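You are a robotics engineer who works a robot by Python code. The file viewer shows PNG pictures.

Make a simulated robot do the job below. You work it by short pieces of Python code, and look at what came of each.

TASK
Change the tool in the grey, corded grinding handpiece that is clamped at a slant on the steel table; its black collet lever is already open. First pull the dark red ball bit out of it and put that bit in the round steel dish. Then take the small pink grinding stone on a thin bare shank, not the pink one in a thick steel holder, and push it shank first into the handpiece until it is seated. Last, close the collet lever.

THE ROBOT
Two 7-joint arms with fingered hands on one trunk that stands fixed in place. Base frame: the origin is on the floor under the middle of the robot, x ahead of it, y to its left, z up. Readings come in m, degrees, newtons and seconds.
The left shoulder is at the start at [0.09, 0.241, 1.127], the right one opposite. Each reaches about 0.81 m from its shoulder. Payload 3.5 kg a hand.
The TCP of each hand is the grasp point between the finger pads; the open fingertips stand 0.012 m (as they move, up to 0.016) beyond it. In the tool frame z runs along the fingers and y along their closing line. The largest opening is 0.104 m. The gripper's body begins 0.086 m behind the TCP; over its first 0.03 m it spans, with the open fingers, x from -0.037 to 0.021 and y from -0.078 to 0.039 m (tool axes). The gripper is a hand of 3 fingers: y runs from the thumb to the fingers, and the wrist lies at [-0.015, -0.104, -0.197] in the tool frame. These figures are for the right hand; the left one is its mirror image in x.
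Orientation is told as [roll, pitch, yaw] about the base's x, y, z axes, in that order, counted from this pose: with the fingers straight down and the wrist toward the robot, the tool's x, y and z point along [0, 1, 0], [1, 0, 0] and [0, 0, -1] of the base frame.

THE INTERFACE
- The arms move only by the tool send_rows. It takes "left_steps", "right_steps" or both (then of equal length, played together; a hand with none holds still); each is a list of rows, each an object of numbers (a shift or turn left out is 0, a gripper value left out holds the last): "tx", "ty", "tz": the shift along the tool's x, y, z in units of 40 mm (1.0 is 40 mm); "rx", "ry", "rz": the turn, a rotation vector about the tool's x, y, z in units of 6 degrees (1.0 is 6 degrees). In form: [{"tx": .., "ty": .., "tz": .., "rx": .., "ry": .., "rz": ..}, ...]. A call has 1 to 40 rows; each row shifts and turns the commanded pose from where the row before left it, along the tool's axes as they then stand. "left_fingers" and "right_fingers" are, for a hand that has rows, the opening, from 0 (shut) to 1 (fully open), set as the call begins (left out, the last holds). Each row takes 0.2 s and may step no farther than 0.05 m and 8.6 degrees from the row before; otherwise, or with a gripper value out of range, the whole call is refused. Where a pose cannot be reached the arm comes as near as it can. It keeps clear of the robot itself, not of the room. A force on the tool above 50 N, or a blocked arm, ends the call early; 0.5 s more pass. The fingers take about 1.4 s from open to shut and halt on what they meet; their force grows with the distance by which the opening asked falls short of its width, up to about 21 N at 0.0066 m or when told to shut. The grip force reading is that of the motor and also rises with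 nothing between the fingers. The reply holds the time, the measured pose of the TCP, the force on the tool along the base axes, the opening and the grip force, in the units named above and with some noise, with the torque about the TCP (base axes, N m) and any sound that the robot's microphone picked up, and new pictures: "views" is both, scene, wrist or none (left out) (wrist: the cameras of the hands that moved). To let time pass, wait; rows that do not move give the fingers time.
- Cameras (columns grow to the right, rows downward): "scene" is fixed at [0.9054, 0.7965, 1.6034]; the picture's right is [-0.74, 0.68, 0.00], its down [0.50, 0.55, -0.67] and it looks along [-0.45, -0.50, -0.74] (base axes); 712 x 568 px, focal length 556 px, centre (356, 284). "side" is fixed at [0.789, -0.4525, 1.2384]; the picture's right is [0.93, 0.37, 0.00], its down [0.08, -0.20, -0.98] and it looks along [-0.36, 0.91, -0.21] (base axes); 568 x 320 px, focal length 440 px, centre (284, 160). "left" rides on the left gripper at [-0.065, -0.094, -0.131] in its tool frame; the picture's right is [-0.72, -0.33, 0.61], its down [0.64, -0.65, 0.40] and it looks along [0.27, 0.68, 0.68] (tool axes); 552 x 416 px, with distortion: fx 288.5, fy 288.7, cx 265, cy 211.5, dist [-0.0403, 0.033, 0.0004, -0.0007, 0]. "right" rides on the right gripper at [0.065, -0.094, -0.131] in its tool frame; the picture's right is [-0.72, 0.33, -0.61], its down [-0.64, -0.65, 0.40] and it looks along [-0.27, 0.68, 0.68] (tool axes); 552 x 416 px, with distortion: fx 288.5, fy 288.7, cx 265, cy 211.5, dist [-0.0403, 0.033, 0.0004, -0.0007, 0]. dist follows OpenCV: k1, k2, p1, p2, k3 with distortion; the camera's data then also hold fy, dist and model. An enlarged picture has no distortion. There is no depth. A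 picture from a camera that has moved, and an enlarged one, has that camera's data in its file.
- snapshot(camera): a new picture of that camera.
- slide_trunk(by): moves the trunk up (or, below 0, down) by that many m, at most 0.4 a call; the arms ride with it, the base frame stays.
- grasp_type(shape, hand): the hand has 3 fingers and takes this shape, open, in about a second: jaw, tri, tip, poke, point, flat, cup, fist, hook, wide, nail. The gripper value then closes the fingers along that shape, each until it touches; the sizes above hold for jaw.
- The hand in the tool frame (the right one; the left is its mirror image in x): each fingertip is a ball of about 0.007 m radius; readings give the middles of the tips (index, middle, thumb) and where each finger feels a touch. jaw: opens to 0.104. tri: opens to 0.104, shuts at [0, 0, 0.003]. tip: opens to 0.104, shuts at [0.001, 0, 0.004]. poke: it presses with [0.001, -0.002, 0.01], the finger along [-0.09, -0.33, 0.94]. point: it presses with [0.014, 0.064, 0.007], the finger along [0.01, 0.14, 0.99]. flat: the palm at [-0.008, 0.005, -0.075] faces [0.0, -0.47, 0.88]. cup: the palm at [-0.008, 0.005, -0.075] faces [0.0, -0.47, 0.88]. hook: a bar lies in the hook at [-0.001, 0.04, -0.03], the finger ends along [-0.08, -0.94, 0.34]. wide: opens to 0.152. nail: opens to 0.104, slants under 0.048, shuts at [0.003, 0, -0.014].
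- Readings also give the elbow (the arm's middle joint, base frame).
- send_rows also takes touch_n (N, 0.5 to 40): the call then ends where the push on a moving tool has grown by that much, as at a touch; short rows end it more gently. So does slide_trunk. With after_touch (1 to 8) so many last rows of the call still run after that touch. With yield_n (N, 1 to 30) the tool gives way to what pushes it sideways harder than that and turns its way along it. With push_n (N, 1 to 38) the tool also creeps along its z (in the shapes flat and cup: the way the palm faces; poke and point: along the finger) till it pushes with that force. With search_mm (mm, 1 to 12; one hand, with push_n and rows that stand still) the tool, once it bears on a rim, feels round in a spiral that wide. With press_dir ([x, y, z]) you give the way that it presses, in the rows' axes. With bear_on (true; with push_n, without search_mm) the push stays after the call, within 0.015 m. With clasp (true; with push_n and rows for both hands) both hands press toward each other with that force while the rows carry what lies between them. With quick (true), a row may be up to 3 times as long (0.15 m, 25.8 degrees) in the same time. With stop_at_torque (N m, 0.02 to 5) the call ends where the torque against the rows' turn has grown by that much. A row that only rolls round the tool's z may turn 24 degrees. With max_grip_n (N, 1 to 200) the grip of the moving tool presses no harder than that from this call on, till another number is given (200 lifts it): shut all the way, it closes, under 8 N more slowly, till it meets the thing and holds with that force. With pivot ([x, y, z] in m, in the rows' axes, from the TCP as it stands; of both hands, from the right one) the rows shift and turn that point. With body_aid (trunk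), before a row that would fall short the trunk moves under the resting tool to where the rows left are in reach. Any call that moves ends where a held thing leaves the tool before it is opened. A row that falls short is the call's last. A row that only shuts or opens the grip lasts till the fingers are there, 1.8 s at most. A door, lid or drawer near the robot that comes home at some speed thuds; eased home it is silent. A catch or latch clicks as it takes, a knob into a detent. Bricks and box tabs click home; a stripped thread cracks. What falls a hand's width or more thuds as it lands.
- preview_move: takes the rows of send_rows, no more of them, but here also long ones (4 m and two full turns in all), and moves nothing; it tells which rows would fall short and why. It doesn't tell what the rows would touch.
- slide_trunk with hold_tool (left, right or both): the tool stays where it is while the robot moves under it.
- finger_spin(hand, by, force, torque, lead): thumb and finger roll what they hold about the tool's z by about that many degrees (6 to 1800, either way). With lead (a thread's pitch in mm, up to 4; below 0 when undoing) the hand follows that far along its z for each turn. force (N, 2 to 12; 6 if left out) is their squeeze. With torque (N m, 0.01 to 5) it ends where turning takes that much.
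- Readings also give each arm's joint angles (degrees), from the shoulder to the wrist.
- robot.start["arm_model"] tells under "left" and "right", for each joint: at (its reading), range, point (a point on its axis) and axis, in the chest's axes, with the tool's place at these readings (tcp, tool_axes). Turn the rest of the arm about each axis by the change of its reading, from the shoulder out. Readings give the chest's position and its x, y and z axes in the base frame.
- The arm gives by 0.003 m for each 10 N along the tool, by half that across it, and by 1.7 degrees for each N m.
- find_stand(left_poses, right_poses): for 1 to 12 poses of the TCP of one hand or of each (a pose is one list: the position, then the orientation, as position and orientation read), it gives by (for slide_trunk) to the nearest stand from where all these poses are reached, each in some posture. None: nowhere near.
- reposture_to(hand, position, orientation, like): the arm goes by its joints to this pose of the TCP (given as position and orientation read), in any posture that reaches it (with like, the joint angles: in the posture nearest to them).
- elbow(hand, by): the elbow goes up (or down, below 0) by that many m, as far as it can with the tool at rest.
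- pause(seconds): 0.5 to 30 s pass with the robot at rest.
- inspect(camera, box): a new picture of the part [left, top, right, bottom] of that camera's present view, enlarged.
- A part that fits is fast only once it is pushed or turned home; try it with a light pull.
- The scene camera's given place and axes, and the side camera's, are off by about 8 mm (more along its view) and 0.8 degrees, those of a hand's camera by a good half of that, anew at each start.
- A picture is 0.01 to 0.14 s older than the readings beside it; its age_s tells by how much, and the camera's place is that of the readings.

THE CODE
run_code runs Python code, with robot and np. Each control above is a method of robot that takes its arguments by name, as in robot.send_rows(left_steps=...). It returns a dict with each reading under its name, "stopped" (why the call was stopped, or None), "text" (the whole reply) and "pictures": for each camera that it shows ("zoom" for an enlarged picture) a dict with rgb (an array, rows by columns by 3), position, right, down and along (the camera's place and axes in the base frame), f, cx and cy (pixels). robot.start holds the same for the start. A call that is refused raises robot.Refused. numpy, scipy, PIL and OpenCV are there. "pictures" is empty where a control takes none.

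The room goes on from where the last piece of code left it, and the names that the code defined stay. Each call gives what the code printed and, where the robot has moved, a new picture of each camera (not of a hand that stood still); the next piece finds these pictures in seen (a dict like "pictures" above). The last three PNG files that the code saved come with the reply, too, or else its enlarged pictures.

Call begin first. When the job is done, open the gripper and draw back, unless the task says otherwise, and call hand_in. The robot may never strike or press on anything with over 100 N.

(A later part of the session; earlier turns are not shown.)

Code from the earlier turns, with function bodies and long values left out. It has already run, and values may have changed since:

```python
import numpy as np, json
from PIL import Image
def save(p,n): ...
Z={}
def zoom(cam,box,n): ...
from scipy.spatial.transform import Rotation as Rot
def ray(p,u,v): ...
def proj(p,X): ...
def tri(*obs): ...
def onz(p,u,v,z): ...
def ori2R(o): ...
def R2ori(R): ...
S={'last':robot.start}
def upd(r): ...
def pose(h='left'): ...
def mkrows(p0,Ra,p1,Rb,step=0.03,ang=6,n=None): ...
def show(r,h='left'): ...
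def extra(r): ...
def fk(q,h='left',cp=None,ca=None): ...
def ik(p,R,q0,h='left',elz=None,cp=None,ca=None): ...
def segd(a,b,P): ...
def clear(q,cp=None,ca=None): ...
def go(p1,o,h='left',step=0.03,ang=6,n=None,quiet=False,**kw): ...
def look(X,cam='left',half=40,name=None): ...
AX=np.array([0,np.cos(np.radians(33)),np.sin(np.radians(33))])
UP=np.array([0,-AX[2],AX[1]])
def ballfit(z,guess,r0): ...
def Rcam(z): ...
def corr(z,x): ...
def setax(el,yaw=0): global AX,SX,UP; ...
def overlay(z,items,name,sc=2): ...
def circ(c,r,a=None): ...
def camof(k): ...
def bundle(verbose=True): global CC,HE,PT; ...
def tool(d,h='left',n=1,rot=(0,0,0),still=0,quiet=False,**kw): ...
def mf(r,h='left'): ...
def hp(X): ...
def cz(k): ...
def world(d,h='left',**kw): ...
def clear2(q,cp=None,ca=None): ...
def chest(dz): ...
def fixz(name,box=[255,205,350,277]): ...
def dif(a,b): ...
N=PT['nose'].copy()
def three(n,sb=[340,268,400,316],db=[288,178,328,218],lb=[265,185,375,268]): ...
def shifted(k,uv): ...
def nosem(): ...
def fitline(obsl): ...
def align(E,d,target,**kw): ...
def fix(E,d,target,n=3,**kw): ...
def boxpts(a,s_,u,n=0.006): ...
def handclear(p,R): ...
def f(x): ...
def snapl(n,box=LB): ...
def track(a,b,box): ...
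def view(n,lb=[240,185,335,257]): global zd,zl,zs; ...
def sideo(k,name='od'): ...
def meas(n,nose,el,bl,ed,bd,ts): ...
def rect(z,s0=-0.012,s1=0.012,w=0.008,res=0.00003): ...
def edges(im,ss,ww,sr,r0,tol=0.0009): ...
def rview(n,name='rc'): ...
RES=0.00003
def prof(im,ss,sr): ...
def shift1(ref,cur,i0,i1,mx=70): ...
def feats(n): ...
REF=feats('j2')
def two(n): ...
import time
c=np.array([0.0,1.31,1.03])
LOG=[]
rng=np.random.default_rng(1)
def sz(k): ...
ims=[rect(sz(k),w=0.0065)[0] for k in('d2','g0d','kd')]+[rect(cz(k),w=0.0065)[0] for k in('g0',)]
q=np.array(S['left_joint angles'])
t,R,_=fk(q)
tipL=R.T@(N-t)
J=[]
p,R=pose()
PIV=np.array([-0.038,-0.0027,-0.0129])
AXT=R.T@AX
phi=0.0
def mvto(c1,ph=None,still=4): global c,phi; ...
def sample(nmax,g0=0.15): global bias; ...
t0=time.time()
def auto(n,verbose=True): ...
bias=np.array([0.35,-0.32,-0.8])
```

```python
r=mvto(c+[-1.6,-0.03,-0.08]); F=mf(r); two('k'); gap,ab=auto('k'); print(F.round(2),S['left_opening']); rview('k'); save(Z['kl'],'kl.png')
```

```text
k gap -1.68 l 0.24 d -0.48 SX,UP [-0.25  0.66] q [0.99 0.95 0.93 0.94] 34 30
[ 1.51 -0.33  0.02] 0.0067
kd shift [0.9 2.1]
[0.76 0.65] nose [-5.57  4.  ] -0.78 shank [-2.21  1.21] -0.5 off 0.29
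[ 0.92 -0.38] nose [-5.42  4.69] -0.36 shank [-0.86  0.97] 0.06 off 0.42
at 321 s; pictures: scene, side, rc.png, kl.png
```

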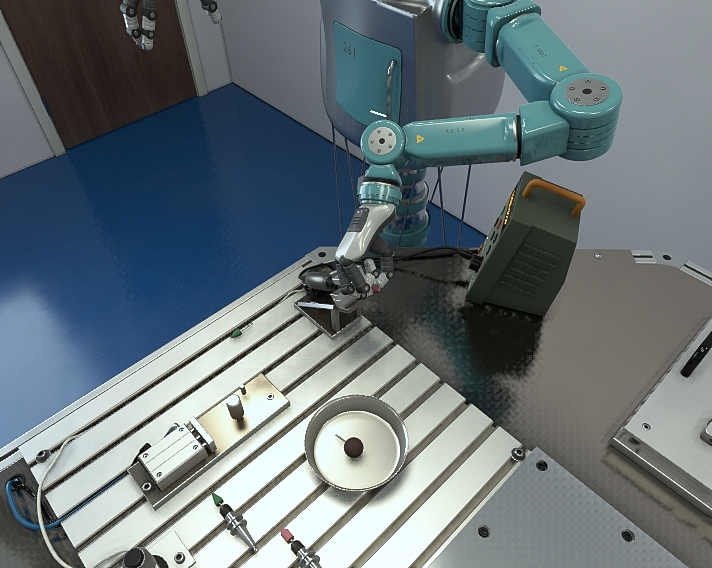

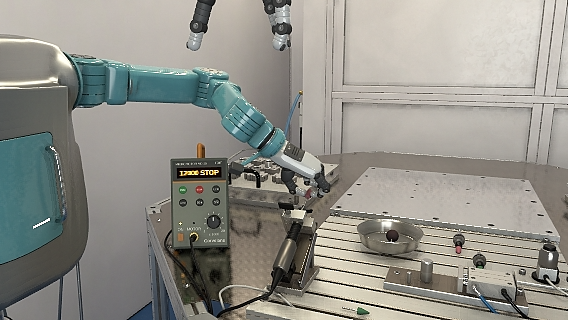

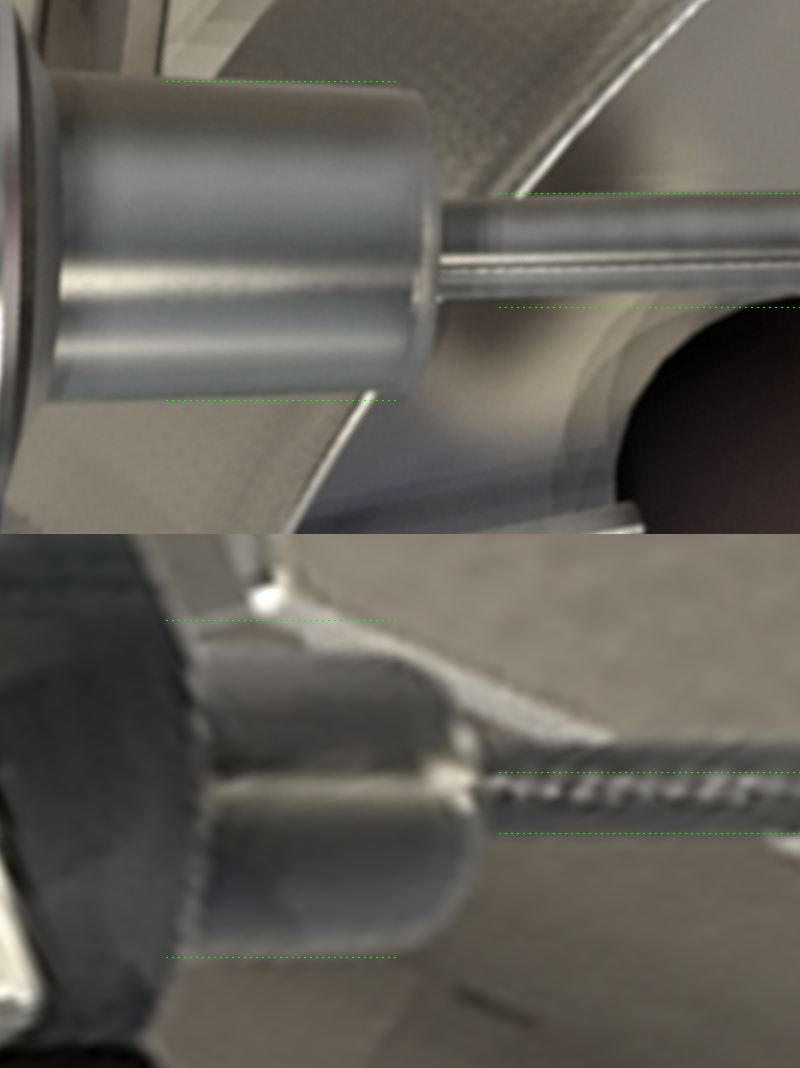

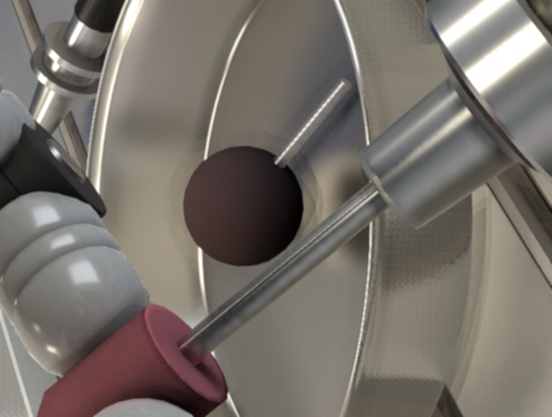

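```python
for dc in ([-0.5,0.2,-0.45],[-1.0,0,0],[-1.0,0,0]):
    r=mvto(c+dc); F=mf(r); two('k'); gap,ab=auto('k'); print('   F',F.round(2),S['left_opening'])
    if F[0]>2.5: break
rview('k'); save(Z['kl'],'kl.png')
```

```text
k gap -2.01 l 0.36 d 0.06 SX,UP [0.2  0.32] q [0.97 0.95 0.98 0.92] 20 21
   F [ 0.   -0.04 -0.22] 0.0067
k gap -3.09 l 0.24 d 0.15 SX,UP [0.21 0.12] q [0.98 0.85 0.99 0.89] 35 32
   F [-0.02 -0.71  0.36] 0.0067
k gap -4.83 l 0.24 d 0.18 SX,UP [0.23 0.09] q [0.92 0.7  0.97 0.92] 39 39
   F [-0.03 -0.13  0.28] 0.0066
kd shift [0.9 2.1]
[0.77 0.63] nose [-4.76  4.33] -0.21 shank [-1.13  2.2 ] 0.54 off 0.75
[ 0.92 -0.38] nose [-5.18  4.69] -0.24 shank [-1.04  0.61] -0.21 off 0.03
at 325 s; pictures: scene, side, rc.png, kl.png
```

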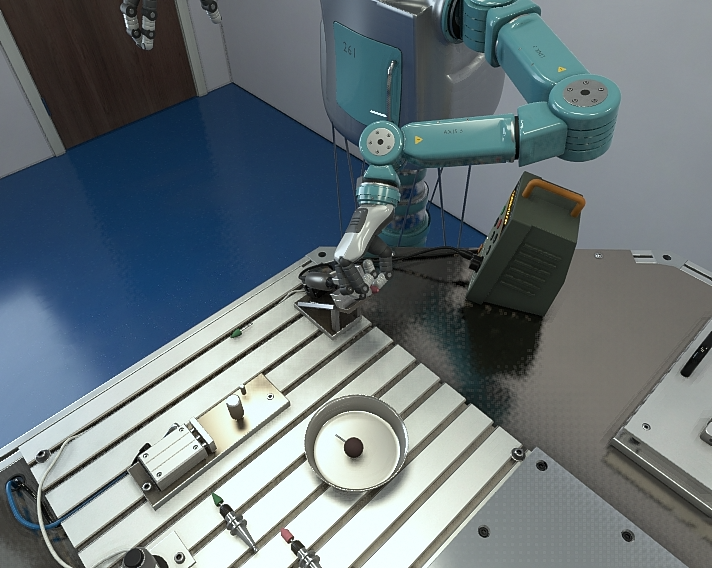

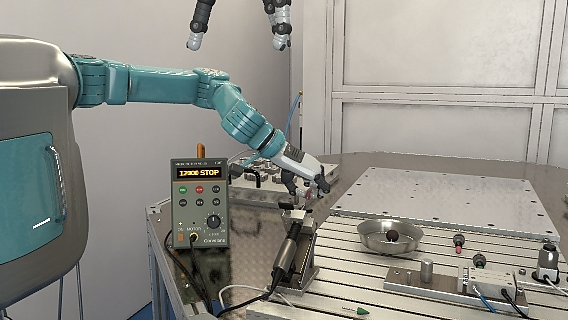

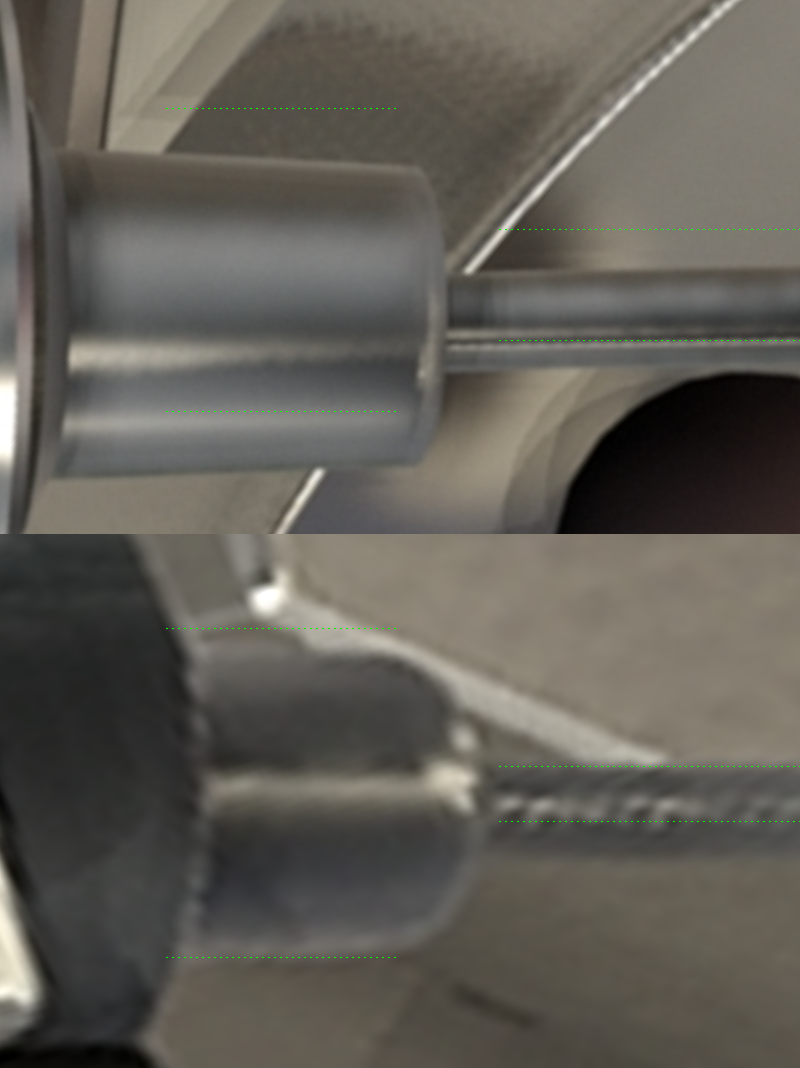

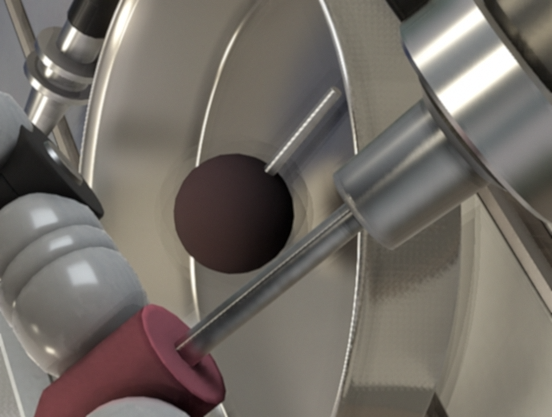

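```python
for i in range(10):
    r=mvto(c+[-1.5,-0.02,0]); F=mf(r); print(c.round(1),'F',F.round(2),S['left_opening'],(hp(S['left_position'])*1000).round(1), [l for l in r['text'].split('\n') if 'heard' in l])
    if F[0]>2.0 or r['stopped']: break
two('k'); auto('k'); im=rect(cz('kl'),s0=-0.012,s1=0.024,res=0.00004)[0]; Image.fromarray(im).save('rc.png'); save(Z['kl'],'kl.png'); save(Z['kd'],'kd.png')
```

```text
[-5.8  0.5  0.3] F [ 0.09 -0.32 -0.03] 0.0066 [ 34.9   2.4 -11.3] []
[-7.4  0.4  0.3] F [-0.05  0.01  0.04] 0.0065 [ 32.2   1.4 -12.8] []
[-8.8  0.4  0.3] F [ 0.12 -0.09 -0.06] 0.0065 [ 29.3   1.9 -13.9] []
[-10.4   0.4   0.3] F [ 0.12 -0.04 -0.08] 0.0065 [ 28.7   2.2 -13.1] []
[-11.8   0.4   0.3] F [ 0.06 -0.11 -0.02] 0.0065 [ 27.    2.3 -13.6] []
[-13.4   0.4   0.3] F [ 0.26 -0.09  0.12] 0.0065 [ 25.4   1.4 -12.5] []
[-14.8   0.3   0.3] F [ 0.08 -0.09  0.07] 0.0065 [ 25.5   2.8 -13.2] []
[-16.4   0.3   0.3] F [ 0.54  0.   -0.03] 0.0065 [ 23.7   1.9 -12.5] []
[-17.8   0.3   0.3] F [3.13 0.16 0.35] 0.0065 [ 22.    3.2 -11.9] []
k gap -15.84 l 0.42 d 1.77 SX,UP [ 1.47 -1.09] q [0.37 0.67 0.62 0.68] 31 -50
at 335 s; pictures: scene, left, side, rc.png, kl.png, kd.png
```

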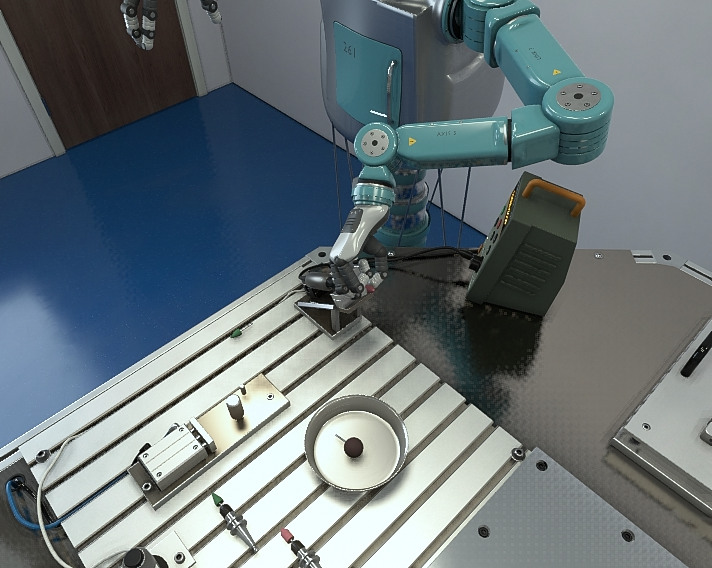

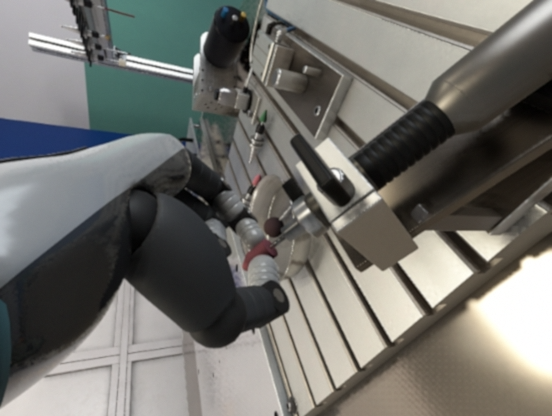

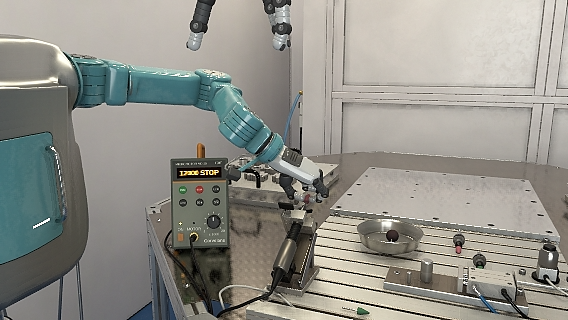

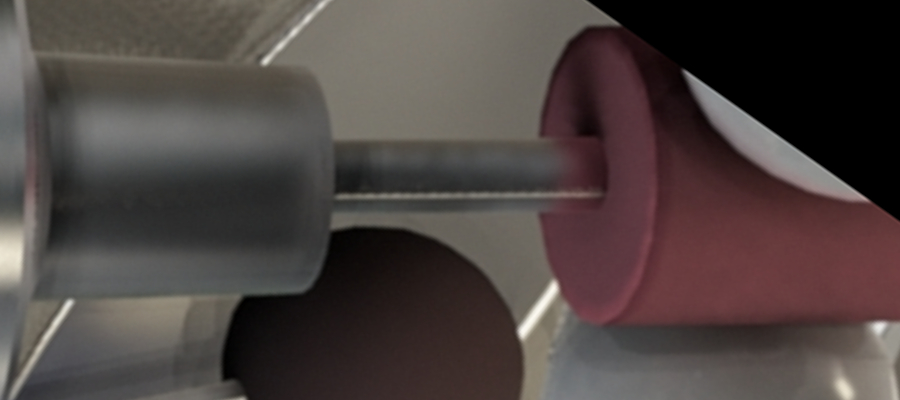

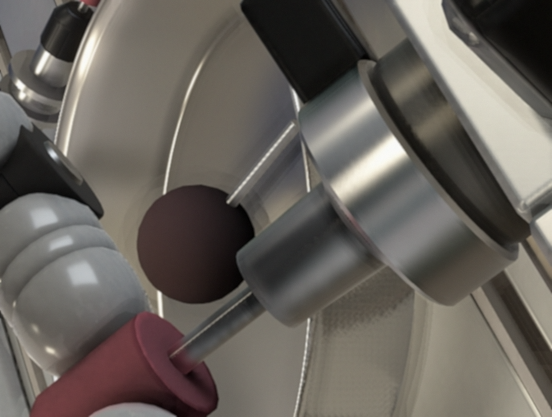

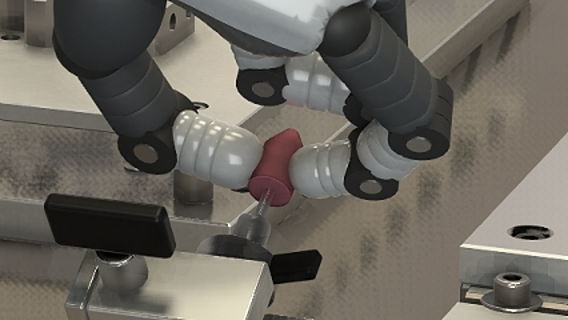

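```python
for k in('o0','g0'):
    Image.fromarray(rect(cz(k),s0=-0.012,s1=0.048,res=0.00005)[0]).save(k+'r.png')
Image.fromarray(np.vstack([np.array(Image.open(k+'r.png')) for k in('o0','g0')])).save('ballref.png')
r=tool([0,0,0],left_fingers=0.0,max_grip_n=14,still=4); print(mf(r).round(2))
for i in range(10):
    r=mvto(c+[-1.0,0,0]); F=mf(r); hd=[l for l in r['text'].split('\n') if 'heard' in l]
    print(c.round(1),'F',F.round(2),S['left_opening'],S['left_grip_force'],(hp(S['left_position'])*1000).round(1),hd,S.get('left_touch'))
    if F[0]>11.0 or r['stopped'] or hd: break
two('k'); im=rect(cz('kl'),s0=-0.012,s1=0.024,res=0.00004)[0]; Image.fromarray(im).save('rc.png'); save(Z['kl'],'kl.png')
```

```text
t 335.9 stop: None | position=[0.5069, 0.3981, 0.9592] orientation=[32.4, -2.5, 1.4] wrist_force=[1.1, 3.9, 4.3] ft_torque=[-0.06, -0.04, 0.07] opening=0.0047 grip_force=13.4
   > left_touch: [[-0.0088, 0.0028, -0.0112], -, [-0.0017, -0.0065, -0.0142]]
   > left joints allow a turn about the tool's z of: [210.0, -120.0]
   > heard: snap
[4.38 0.81 0.97]
[-18.8   0.3   0.3] F [5.15 0.24 2.31] 0.0047 13.6 [ 20.4   1.7 -11.1] [] [[-0.0035, 0.0028, -0.0112], None, [-0.0019, -0.0072, -0.0141]]
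[-19.8   0.3   0.3] F [ 6.45 -0.48  2.1 ] 0.0047 13.5 [ 20.5   1.7 -11.2] [] [[-0.0039, 0.003, -0.0109], None, [-0.0019, -0.0072, -0.0143]]
[-20.8   0.3   0.3] F [8.66 0.52 2.65] 0.0048 14.2 [ 20.3   1.6 -11.3] [] [[-0.0026, 0.0042, -0.0111], None, [-0.0021, -0.0064, -0.0141]]
[-21.8   0.3   0.3] F [10.23 -0.67  2.52] 0.0048 14.4 [ 20.2   1.7 -11.2] [] [[-0.0028, 0.004, -0.0111], None, [-0.0027, -0.0072, -0.0138]]
[-22.8   0.3   0.3] F [13.12 -1.02  2.88] 0.005 14.6 [ 19.9   1.7 -11.4] [] [[-0.0026, 0.0038, -0.0106], None, [-0.0019, -0.007, -0.0134]]
at 341 s; pictures: scene, side, ballref.png, rc.png, kl.png
```

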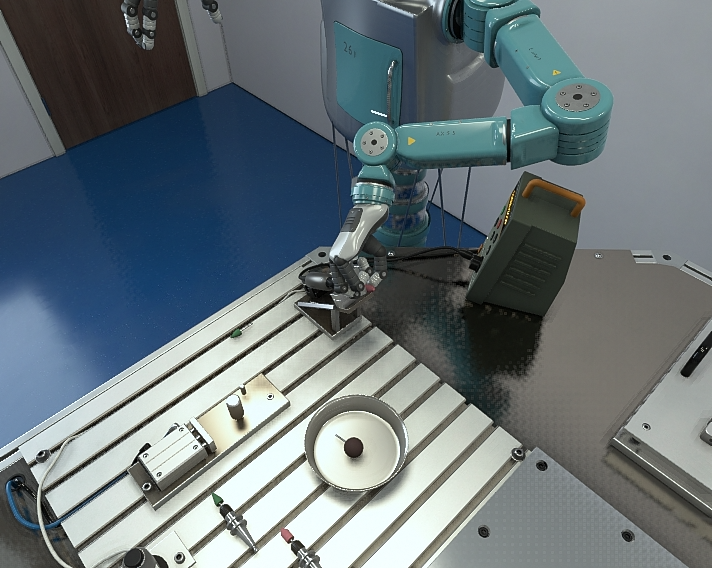

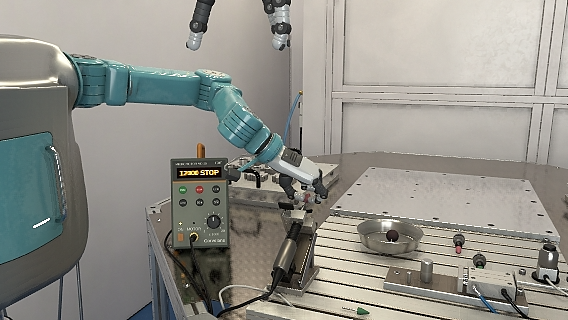

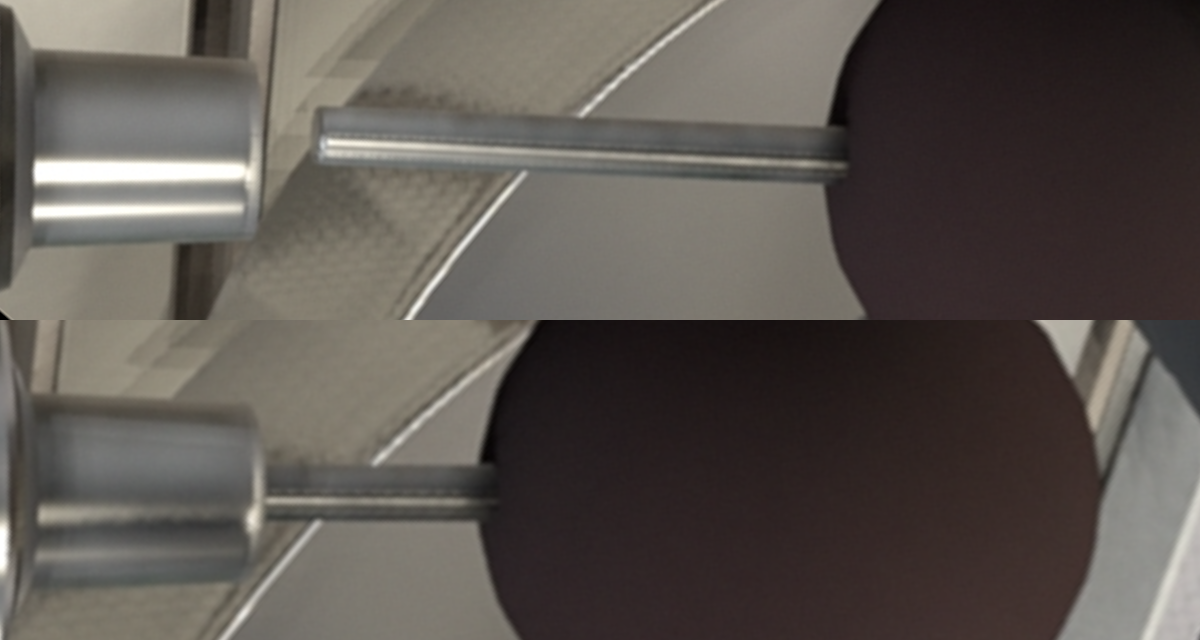

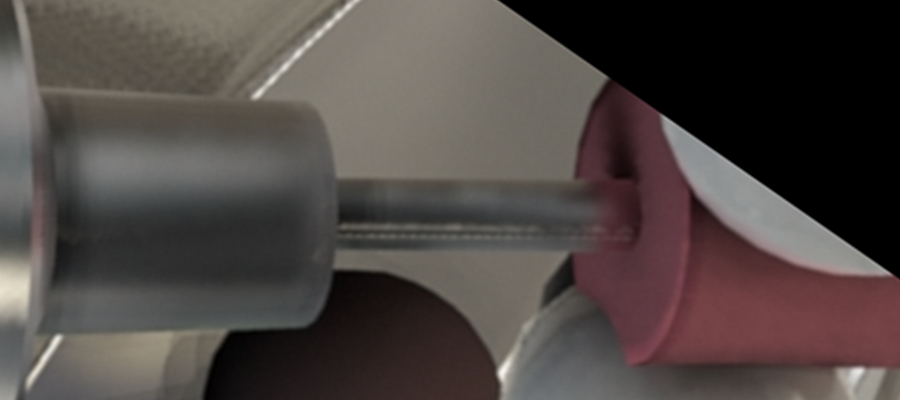

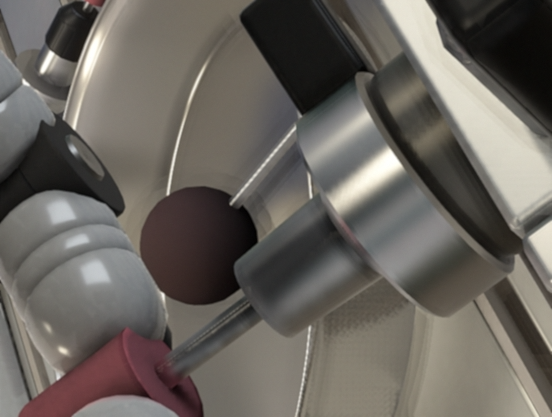

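```python
r=mvto(c+[4.0,0,0]); print(c.round(1),mf(r).round(2))
for i in range(8):
    r=mvto(c+[1.0,0,0.0]); F=mf(r); hd=[l for l in r['text'].split('\n') if 'heard' in l]
    print(c.round(1),'F',F.round(2),S['left_opening'],(hp(S['left_position'])*1000).round(1),hd)
    if F[0]<-3.0 or r['stopped'] or hd: break
two('k'); im=rect(cz('kl'),s0=-0.012,s1=0.024,res=0.00004)[0]; Image.fromarray(im).save('rc.png')
```

```text
[-18.8   0.3   0.3] [ 5.54 -0.55  2.91]
[-17.8   0.3   0.3] F [3.49 0.1  1.69] 0.0051 [ 20.5   1.6 -11.3] []
[-16.8   0.3   0.3] F [2.1  0.14 2.58] 0.0051 [ 22.6   1.6 -11.6] []
[-15.8   0.3   0.3] F [-1.01  0.65  1.75] 0.0051 [ 23.3   1.5 -11.4] []
[-14.8   0.3   0.3] F [-2.58  0.39  1.47] 0.0051 [ 22.8   2.1 -11.2] []
[-13.8   0.3   0.3] F [-4.64  0.53  2.38] 0.005 [ 23.3   2.1 -11.3] []
at 348 s; pictures: scene, side, rc.png
```

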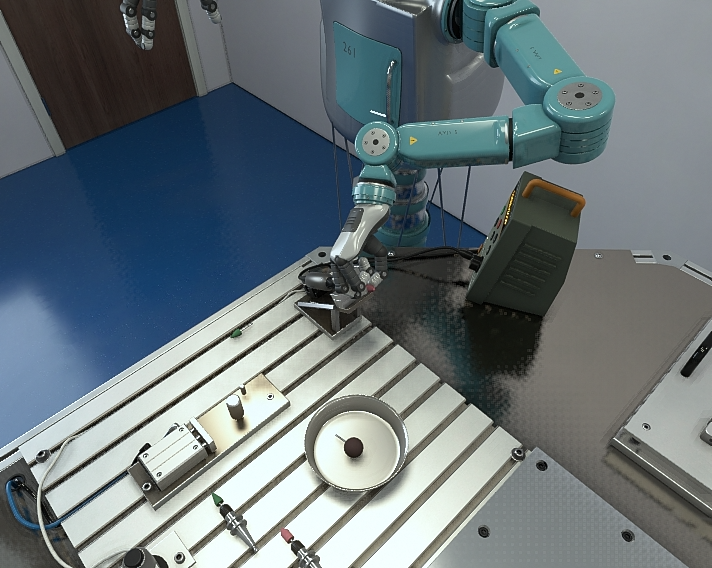

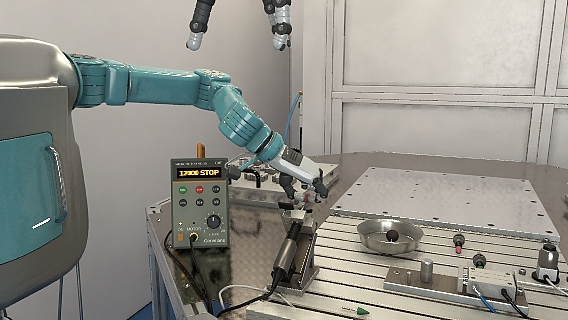

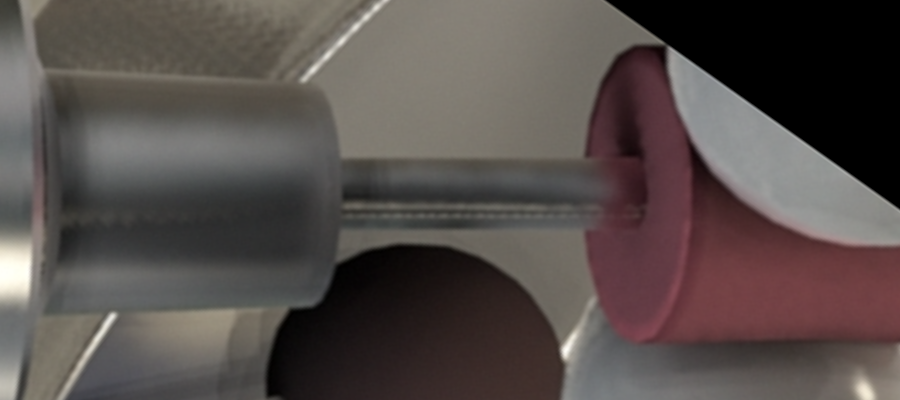

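```python
r=mvto(c+[-2.5,0,0.5]); print(mf(r).round(2))
r=tool([0,0,0],left_fingers=0.27,still=4)
r=world(UP*0.03+AX*0.004,n=5,touch_n=4)
go([0.55,0.43,1.04],[10,0,-25]); upd(robot.pause(seconds=0.6))
look(N-AX*0.012,name='v0',half=40)
go([0.565,0.40,1.045],[0,0,-65]); upd(robot.pause(seconds=0.6))
look(N-AX*0.012,name='v1',half=40)
robot.snapshot(camera='side'); zoom('side',[283,188,328,222],'v1d')
```

```text
[0.82 0.34 2.32]
t 351.1 stop: None | position=[0.5049, 0.3981, 0.9602] orientation=[32.4, -2.3, 1.1] wrist_force=[-0.3, -0.7, 0.2] ft_torque=[0.03, -0.03, 0.0] opening=0.0281 grip_force=0.1
   > left joints allow a turn about the tool's z of: [210.0, -120.0]
t 352.7 stop: None | position=[0.505, 0.3859, 0.9882] orientation=[32.4, -2.3, 1.1] wrist_force=[-0.5, 0.5, -0.3] ft_torque=[-0.02, 0.0, -0.03] opening=0.0281 grip_force=0.0
   > left joints allow a turn about the tool's z of: [210.0, -110.0]
t 354.3 stop: None | position=[0.5509, 0.4291, 1.0393] orientation=[9.9, 0.3, -25.1] wrist_force=[-1.4, -0.8, -0.4] ft_torque=[-0.01, -0.03, 0.01] opening=0.0281 grip_force=0.0
   elbow [0.179, 0.5217, 1.2097] q [94.4, 73.3, -82.3, 92.7, 84.2, -57.8, -7.7] clr 0.158
t 357.3 stop: None | position=[0.5651, 0.4016, 1.0435] orientation=[-0.2, -0.6, -65.4] wrist_force=[0.3, -0.1, -0.8] ft_torque=[0.0, -0.05, 0.02] opening=0.0281 grip_force=0.0
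   elbow [0.2553, 0.4699, 1.208] q [93.0, 54.9, -76.0, 54.5, 116.3, -82.1, -66.5] clr 0.157
v1d {'position': array([ 0.789 , -0.4525,  1.2384]), 'right': array([0.9296, 0.3686, 0.    ]), 'down': array([ 0.0783, -0.1974, -0.9772]), 'along': array([-0.3602,  0.9084, -0.2123]), 'f': 4137.4, 'cx': 81.6, 'cy': -263.5, 'age_s': 0.062, 'rgb': (320, 568, 3)}
at 358 s; pictures: scene, left, side, v0.png, v1.png, v1d.png
```

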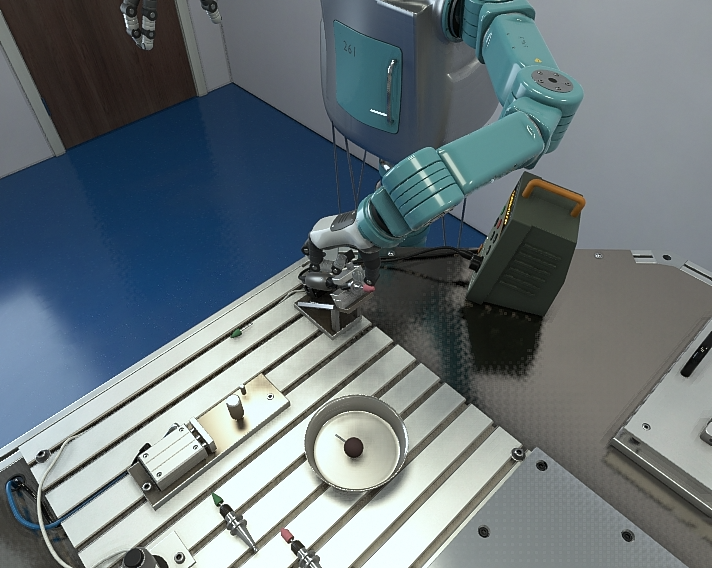

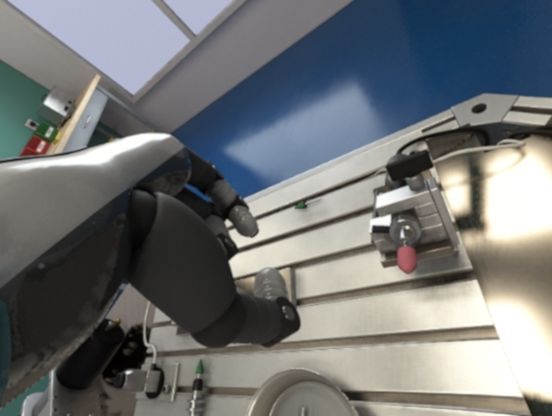

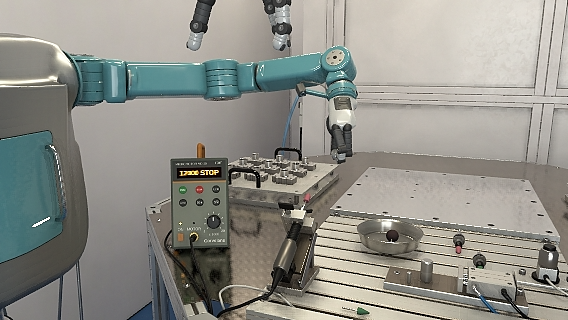

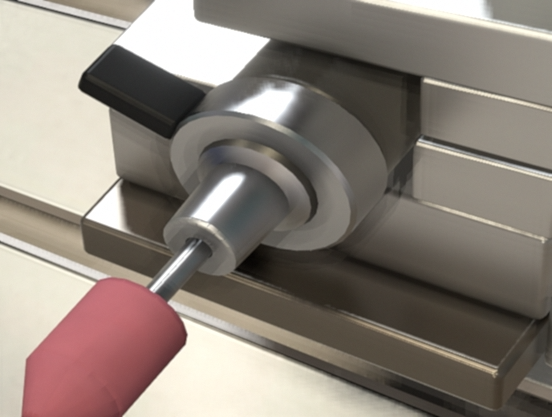

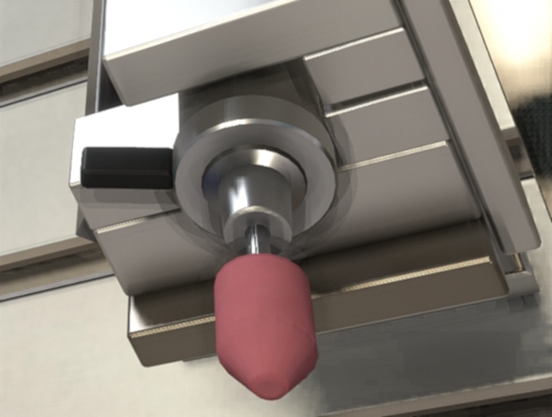

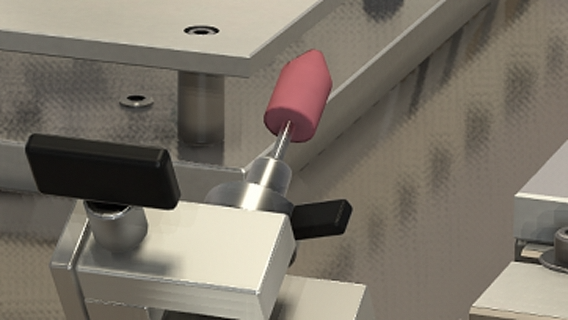

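```python
def H(a,s_,u): return N+(AX*a+SX*s_+UP*u)*0.001
def pol(a,r,th,t=0):
    th=np.radians(th); return H(a,r*np.cos(th)-t*np.sin(th),r*np.sin(th)+t*np.cos(th))
def lever(th,a0=-21,a1=-12.5,r0=11.5,r1=24.5,t=1.9):
    out=[]
    for tt in(-t,t): out.append(([pol(a0,r0,th,tt),pol(a0,r1,th,tt),pol(a1,r1,th,tt),pol(a1,r0,th,tt)],(0,255,0)))
    for a in(a0,a1): out.append(([pol(a,r1,th,-t),pol(a,r1,th,t)],(0,255,0)))
    return out+[(circ(H(-12.5,0,0),0.0115),(255,255,0)),(circ(N,0.0045),(255,255,0))]
zv0=shifted('v0',(199,247)); zv1=shifted('v1',(257,230)); zd=sz('v1d')
overlay(zv0,lever(18),'a0'); overlay(zv1,lever(18),'a1'); overlay(zd,lever(18),'a2')
print('upper jaw front top corner',hp(tri((zv1,107,63),(zd,294,216))[0])*1000)
print('upper jaw front low corner',hp(tri((zv1,128,106),(zv0,197,22))[0])*1000)
print('lower jaw front top corner',hp(tri((zv1,70,180),(zv0,110,107))[0])*1000)
print('plate front top corner',hp(tri((zv1,130,332),(zv0,82,221))[0])*1000)
```

```text
v0 shift [ 5.7 -0.5]
v1 shift [ 1.4 -3.6]
upper jaw front top corner [-27.8208  15.7009  19.2351]
upper jaw front low corner [-28.1717  15.3655  10.3906]
lower jaw front top corner [-16.7907  23.7745   4.2061]
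plate front top corner [-17.6009  29.195  -25.989 ]
at 358 s; pictures: a0.png, a1.png, a2.png
```

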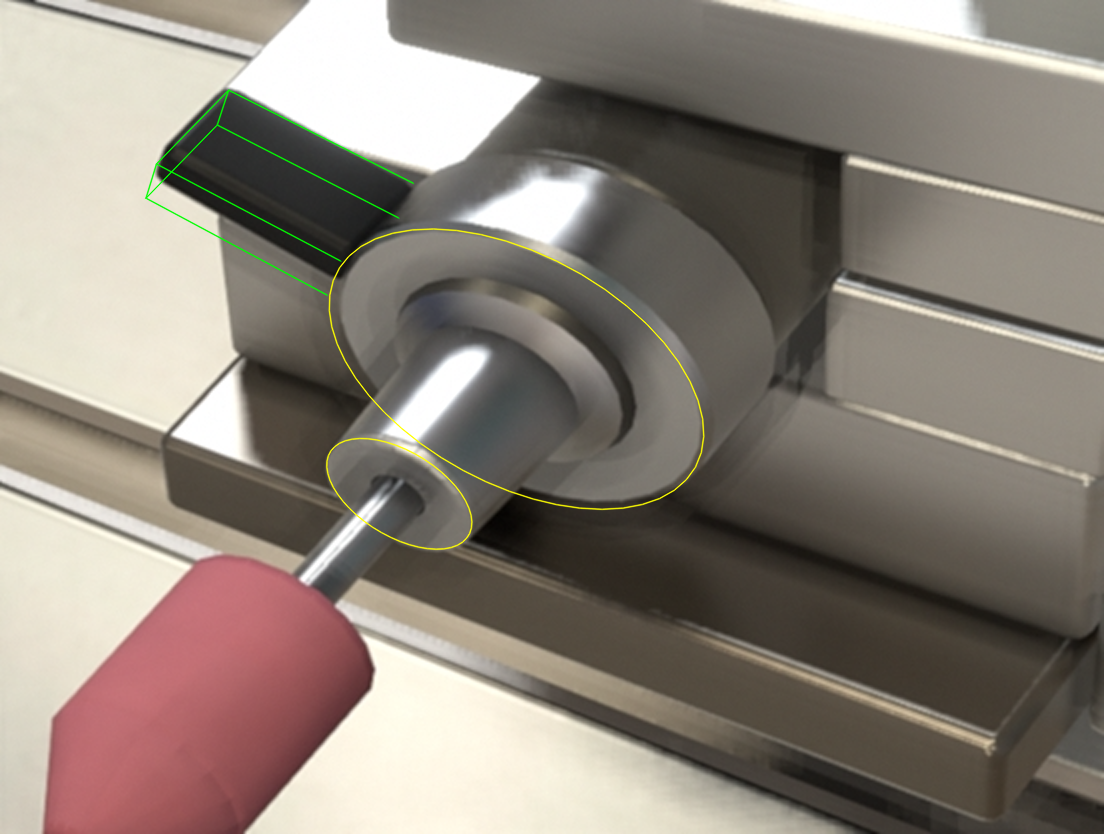

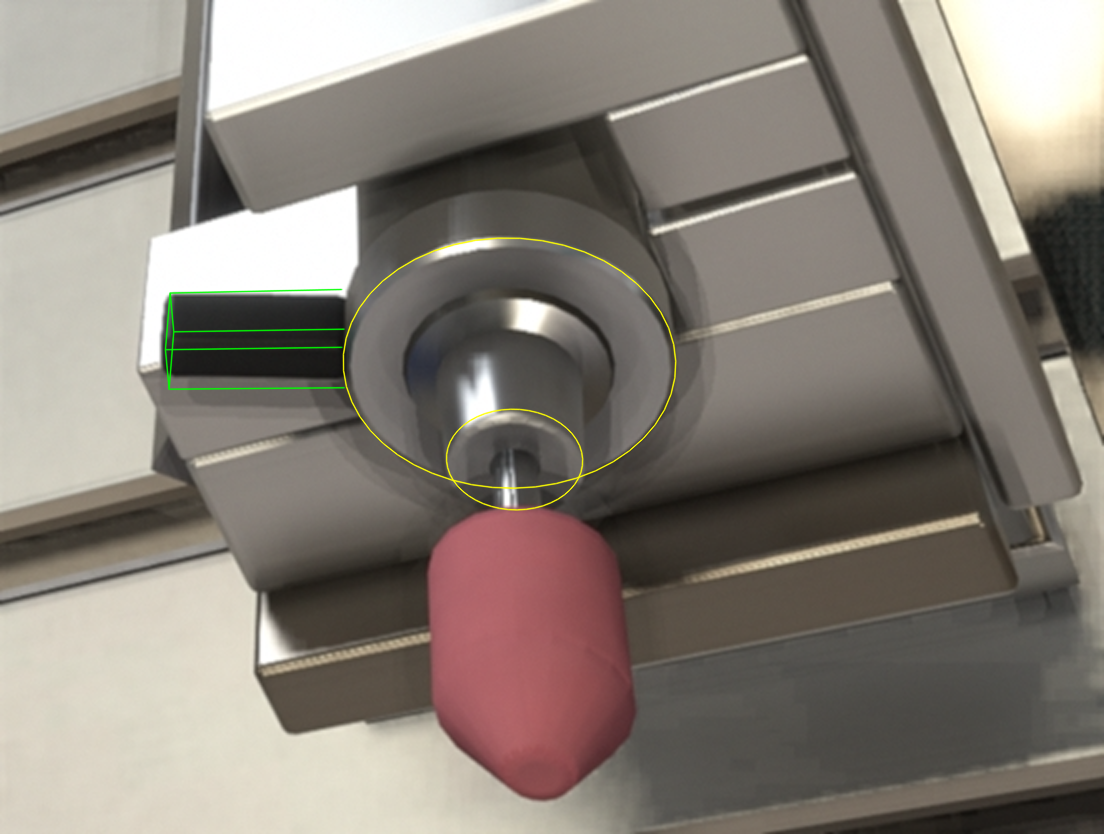

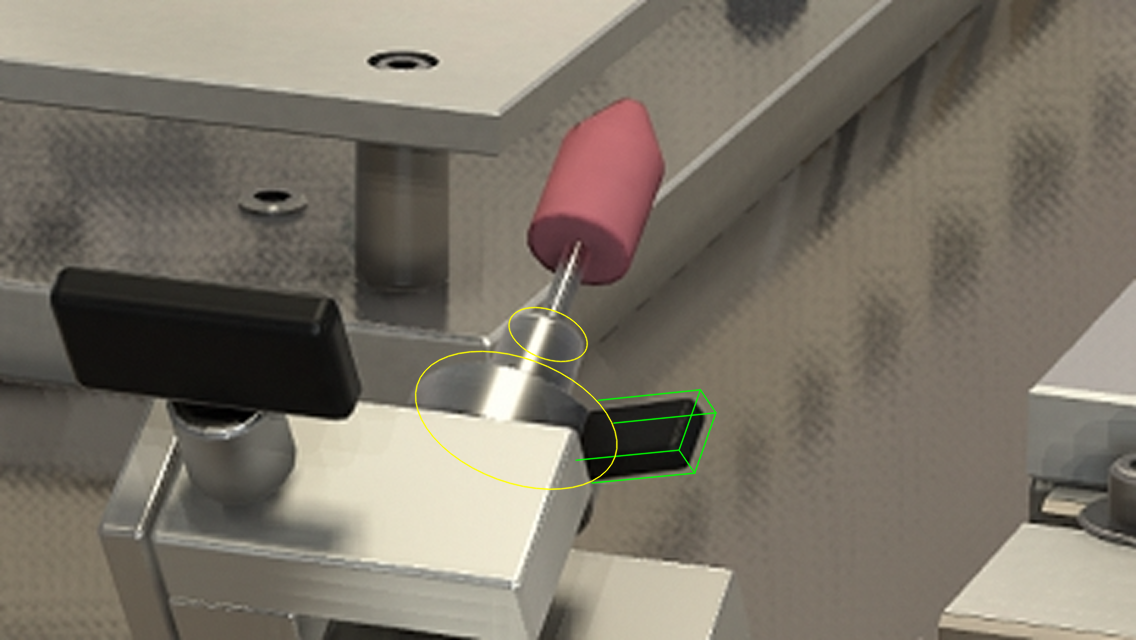

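```python
go([0.57,0.42,1.05],[10,10,-25])
upd(robot.grasp_type(shape='tip',hand='left')); tool([0,0,0],left_fingers=0.5,still=5,quiet=True); FT=np.array(S['left_fingertips']); print(FT)
for roll,rot,yw in((20,25,0),(20,32,0),(15,35,-8),(25,30,-8),(15,40,-10)):
    RL=Rot.from_rotvec(UP*np.radians(yw)).as_matrix()@Rot.from_rotvec(AX*np.radians(rot)).as_matrix()@ori2R([roll,0,0])
    for th,t in((18,-11.7),(90,-8.7)):
        p=pol(-15,21.5,th,t)-RL@FT[0]
        q,e,pts=ik(p,RL,S['left_joint angles'],elz=1.2)
        print(roll,rot,yw,R2ori(RL).round(0),q.round(0),round(e,4),'thumb',(hp(p+RL@FT[2])*1000).round(0),'mid knuckle',(hp(p+RL@[0.011,0.03,-0.022])*1000).round(0),'thenar',(hp(p+RL@[0,-0.04,-0.07])*1000).round(0),handclear(p,RL)[0])
```

```text
t 360.5 stop: None | position=[0.5706, 0.4194, 1.0511] orientation=[10.2, 10.3, -24.9] wrist_force=[-0.6, -1.1, 0.0] ft_torque=[-0.01, 0.0, -0.01] opening=0.0281 grip_force=0.0
   elbow [0.229, 0.4926, 1.227] q [102.6, 62.0, -88.2, 81.1, 85.7, -69.4, -9.2] clr 0.171
[[-0.0003  0.0319  0.004 ]
 [ 0.0091 -0.004  -0.0481]
 [ 0.0002 -0.0336  0.0034]]
20 25 0 [23. 21. 14.] [ 95.  53. -94.  98.  63. -92.  49.] 0.0 thumb [-14. -35.  24.] mid knuckle [ 2. 32. 17.] thenar [  2. -11.  91.] 0.131
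20 25 0 [23. 21. 14.] [ 94.  53. -89. 103.  64. -97.  51.] 0.0 thumb [-14. -50.  50.] mid knuckle [ 2. 17. 43.] thenar [  2. -26. 117.] 0.157
20 32 0 [24. 27. 19.] [ 95.  48. -93.  89.  68. -96.  47.] 0.0 thumb [-14. -31.  31.] mid knuckle [ 2. 35. 16.] thenar [ 2.  1. 95.] 0.136
20 32 0 [24. 27. 19.] [  94.   49.  -88.   95.   68. -101.   49.] 0.0 thumb [-14. -47.  57.] mid knuckle [ 2. 19. 42.] thenar [  2. -14. 121.] 0.162
15 35 -8 [22. 33. 15.] [ 95.  47. -92.  82.  74. -96.  38.] 0.0 thumb [ -7. -29.  33.] mid knuckle [ 2. 37. 14.] thenar [10.  9. 94.] 0.139
15 35 -8 [22. 33. 15.] [  94.   48.  -87.   88.   73. -101.   41.] 0.0 thumb [ -7. -44.  59.] mid knuckle [ 2. 22. 40.] thenar [ 10.  -7. 120.] 0.165
25 30 -8 [30. 29. 11.] [ 95.  46. -95.  89.  66. -97.  37.] 0.0 thumb [ -6. -32.  29.] mid knuckle [-2. 36. 17.] thenar [-1.  0. 95.] 0.132
25 30 -8 [30. 29. 11.] [  95.   47.  -90.   95.   66. -103.   40.] 0.0 thumb [ -6. -47.  55.] mid knuckle [-2. 21. 43.] thenar [ -1. -15. 121.] 0.158
15 40 -10 [25. 38. 17.] [ 95.  42. -93.  74.  76. -99.  34.] 0.0 thumb [ -6. -25.  38.] mid knuckle [ 1. 39. 13.] thenar [ 9. 18. 96.] 0.141
15 40 -10 [25. 38. 17.] [  95.   44.  -88.   81.   75. -105.   37.] 0.0 thumb [ -6. -40.  64.] mid knuckle [ 1. 24. 39.] thenar [  9.   3. 122.] 0.166
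at 364 s; pictures: scene, left, side
```

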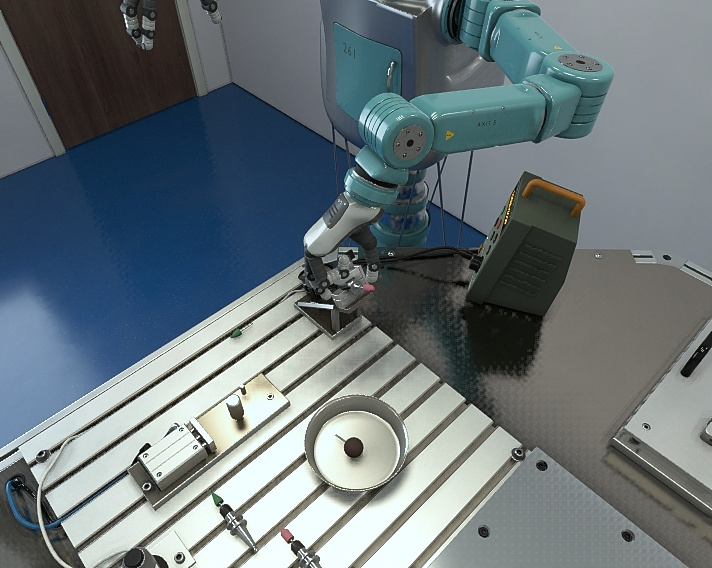

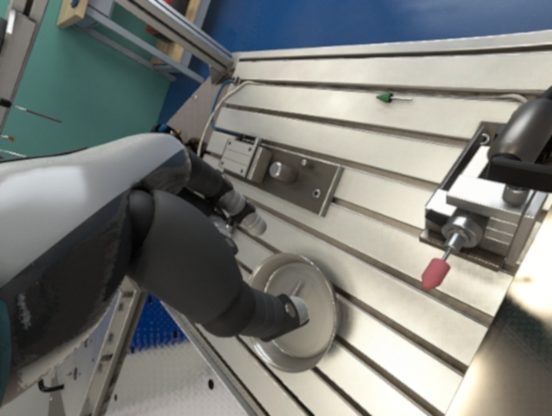

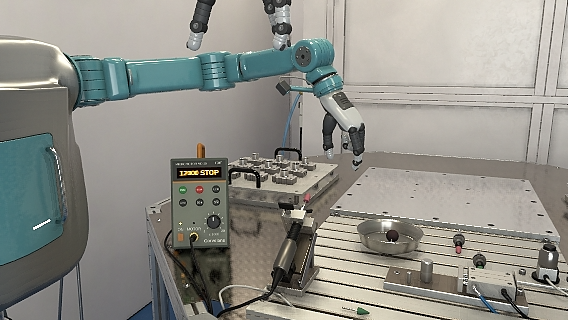

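```python
RL=Rot.from_rotvec(UP*np.radians(-4)).as_matrix()@Rot.from_rotvec(AX*np.radians(38)).as_matrix()@ori2R([20,0,0])
def tipto(X,**kw):
    return go(np.array(X)-RL@FT[0],RL,**kw)
def tiphp():
    p,R=pose(); return (hp(p+R@np.array(S['left_fingertips'][0]))*1000).round(1)
def lv(n):
    look(H(-12,10,8),name=n+'l',half=42)
    robot.snapshot(camera='side'); z=robot.inspect(camera='side',box=[278,180,338,225])['pictures']['zoom']; Z[n+'d']=z; save(z,n+'d.png')
    robot.snapshot(camera='scene'); z=robot.inspect(camera='scene',box=[318,255,388,311])['pictures']['zoom']; Z[n+'s']=z; save(z,n+'s.png')
tipto(H(-8,42,45),step=0.02,ang=5)
r=tipto(H(-13,40,-8),step=0.005,touch_n=4); extra(r); print(tiphp())
upd(robot.pause(seconds=0.5)); lv('u0')
```

```text
t 366.0 stop: None | position=[0.5216, 0.332, 1.0103] orientation=[27.1, 32.9, 20.0] wrist_force=[-0.7, -0.1, 0.4] ft_torque=[-0.02, 0.04, 0.05] opening=0.0513 grip_force=0.0
   elbow [0.3164, 0.4041, 1.2326] q [103.5, 38.2, -99.0, 74.8, 78.4, -100.4, 39.1] clr 0.199
t 368.7 stop: None | position=[0.5198, 0.3567, 0.9662] orientation=[27.4, 33.4, 20.1] wrist_force=[-0.2, 0.5, -0.1] ft_torque=[-0.01, -0.02, -0.02] opening=0.0513 grip_force=0.1
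   elbow [0.3111, 0.4124, 1.2149] q [98.2, 39.8, -100.6, 72.6, 75.8, -94.4, 37.2] clr 0.186
   > left joints allow a turn about the tool's z of: [70.0, -80.0]
[-12.   39.2  -6.9]
at 369 s; pictures: scene, left, side, u0l.png, u0d.png, u0s.png
```

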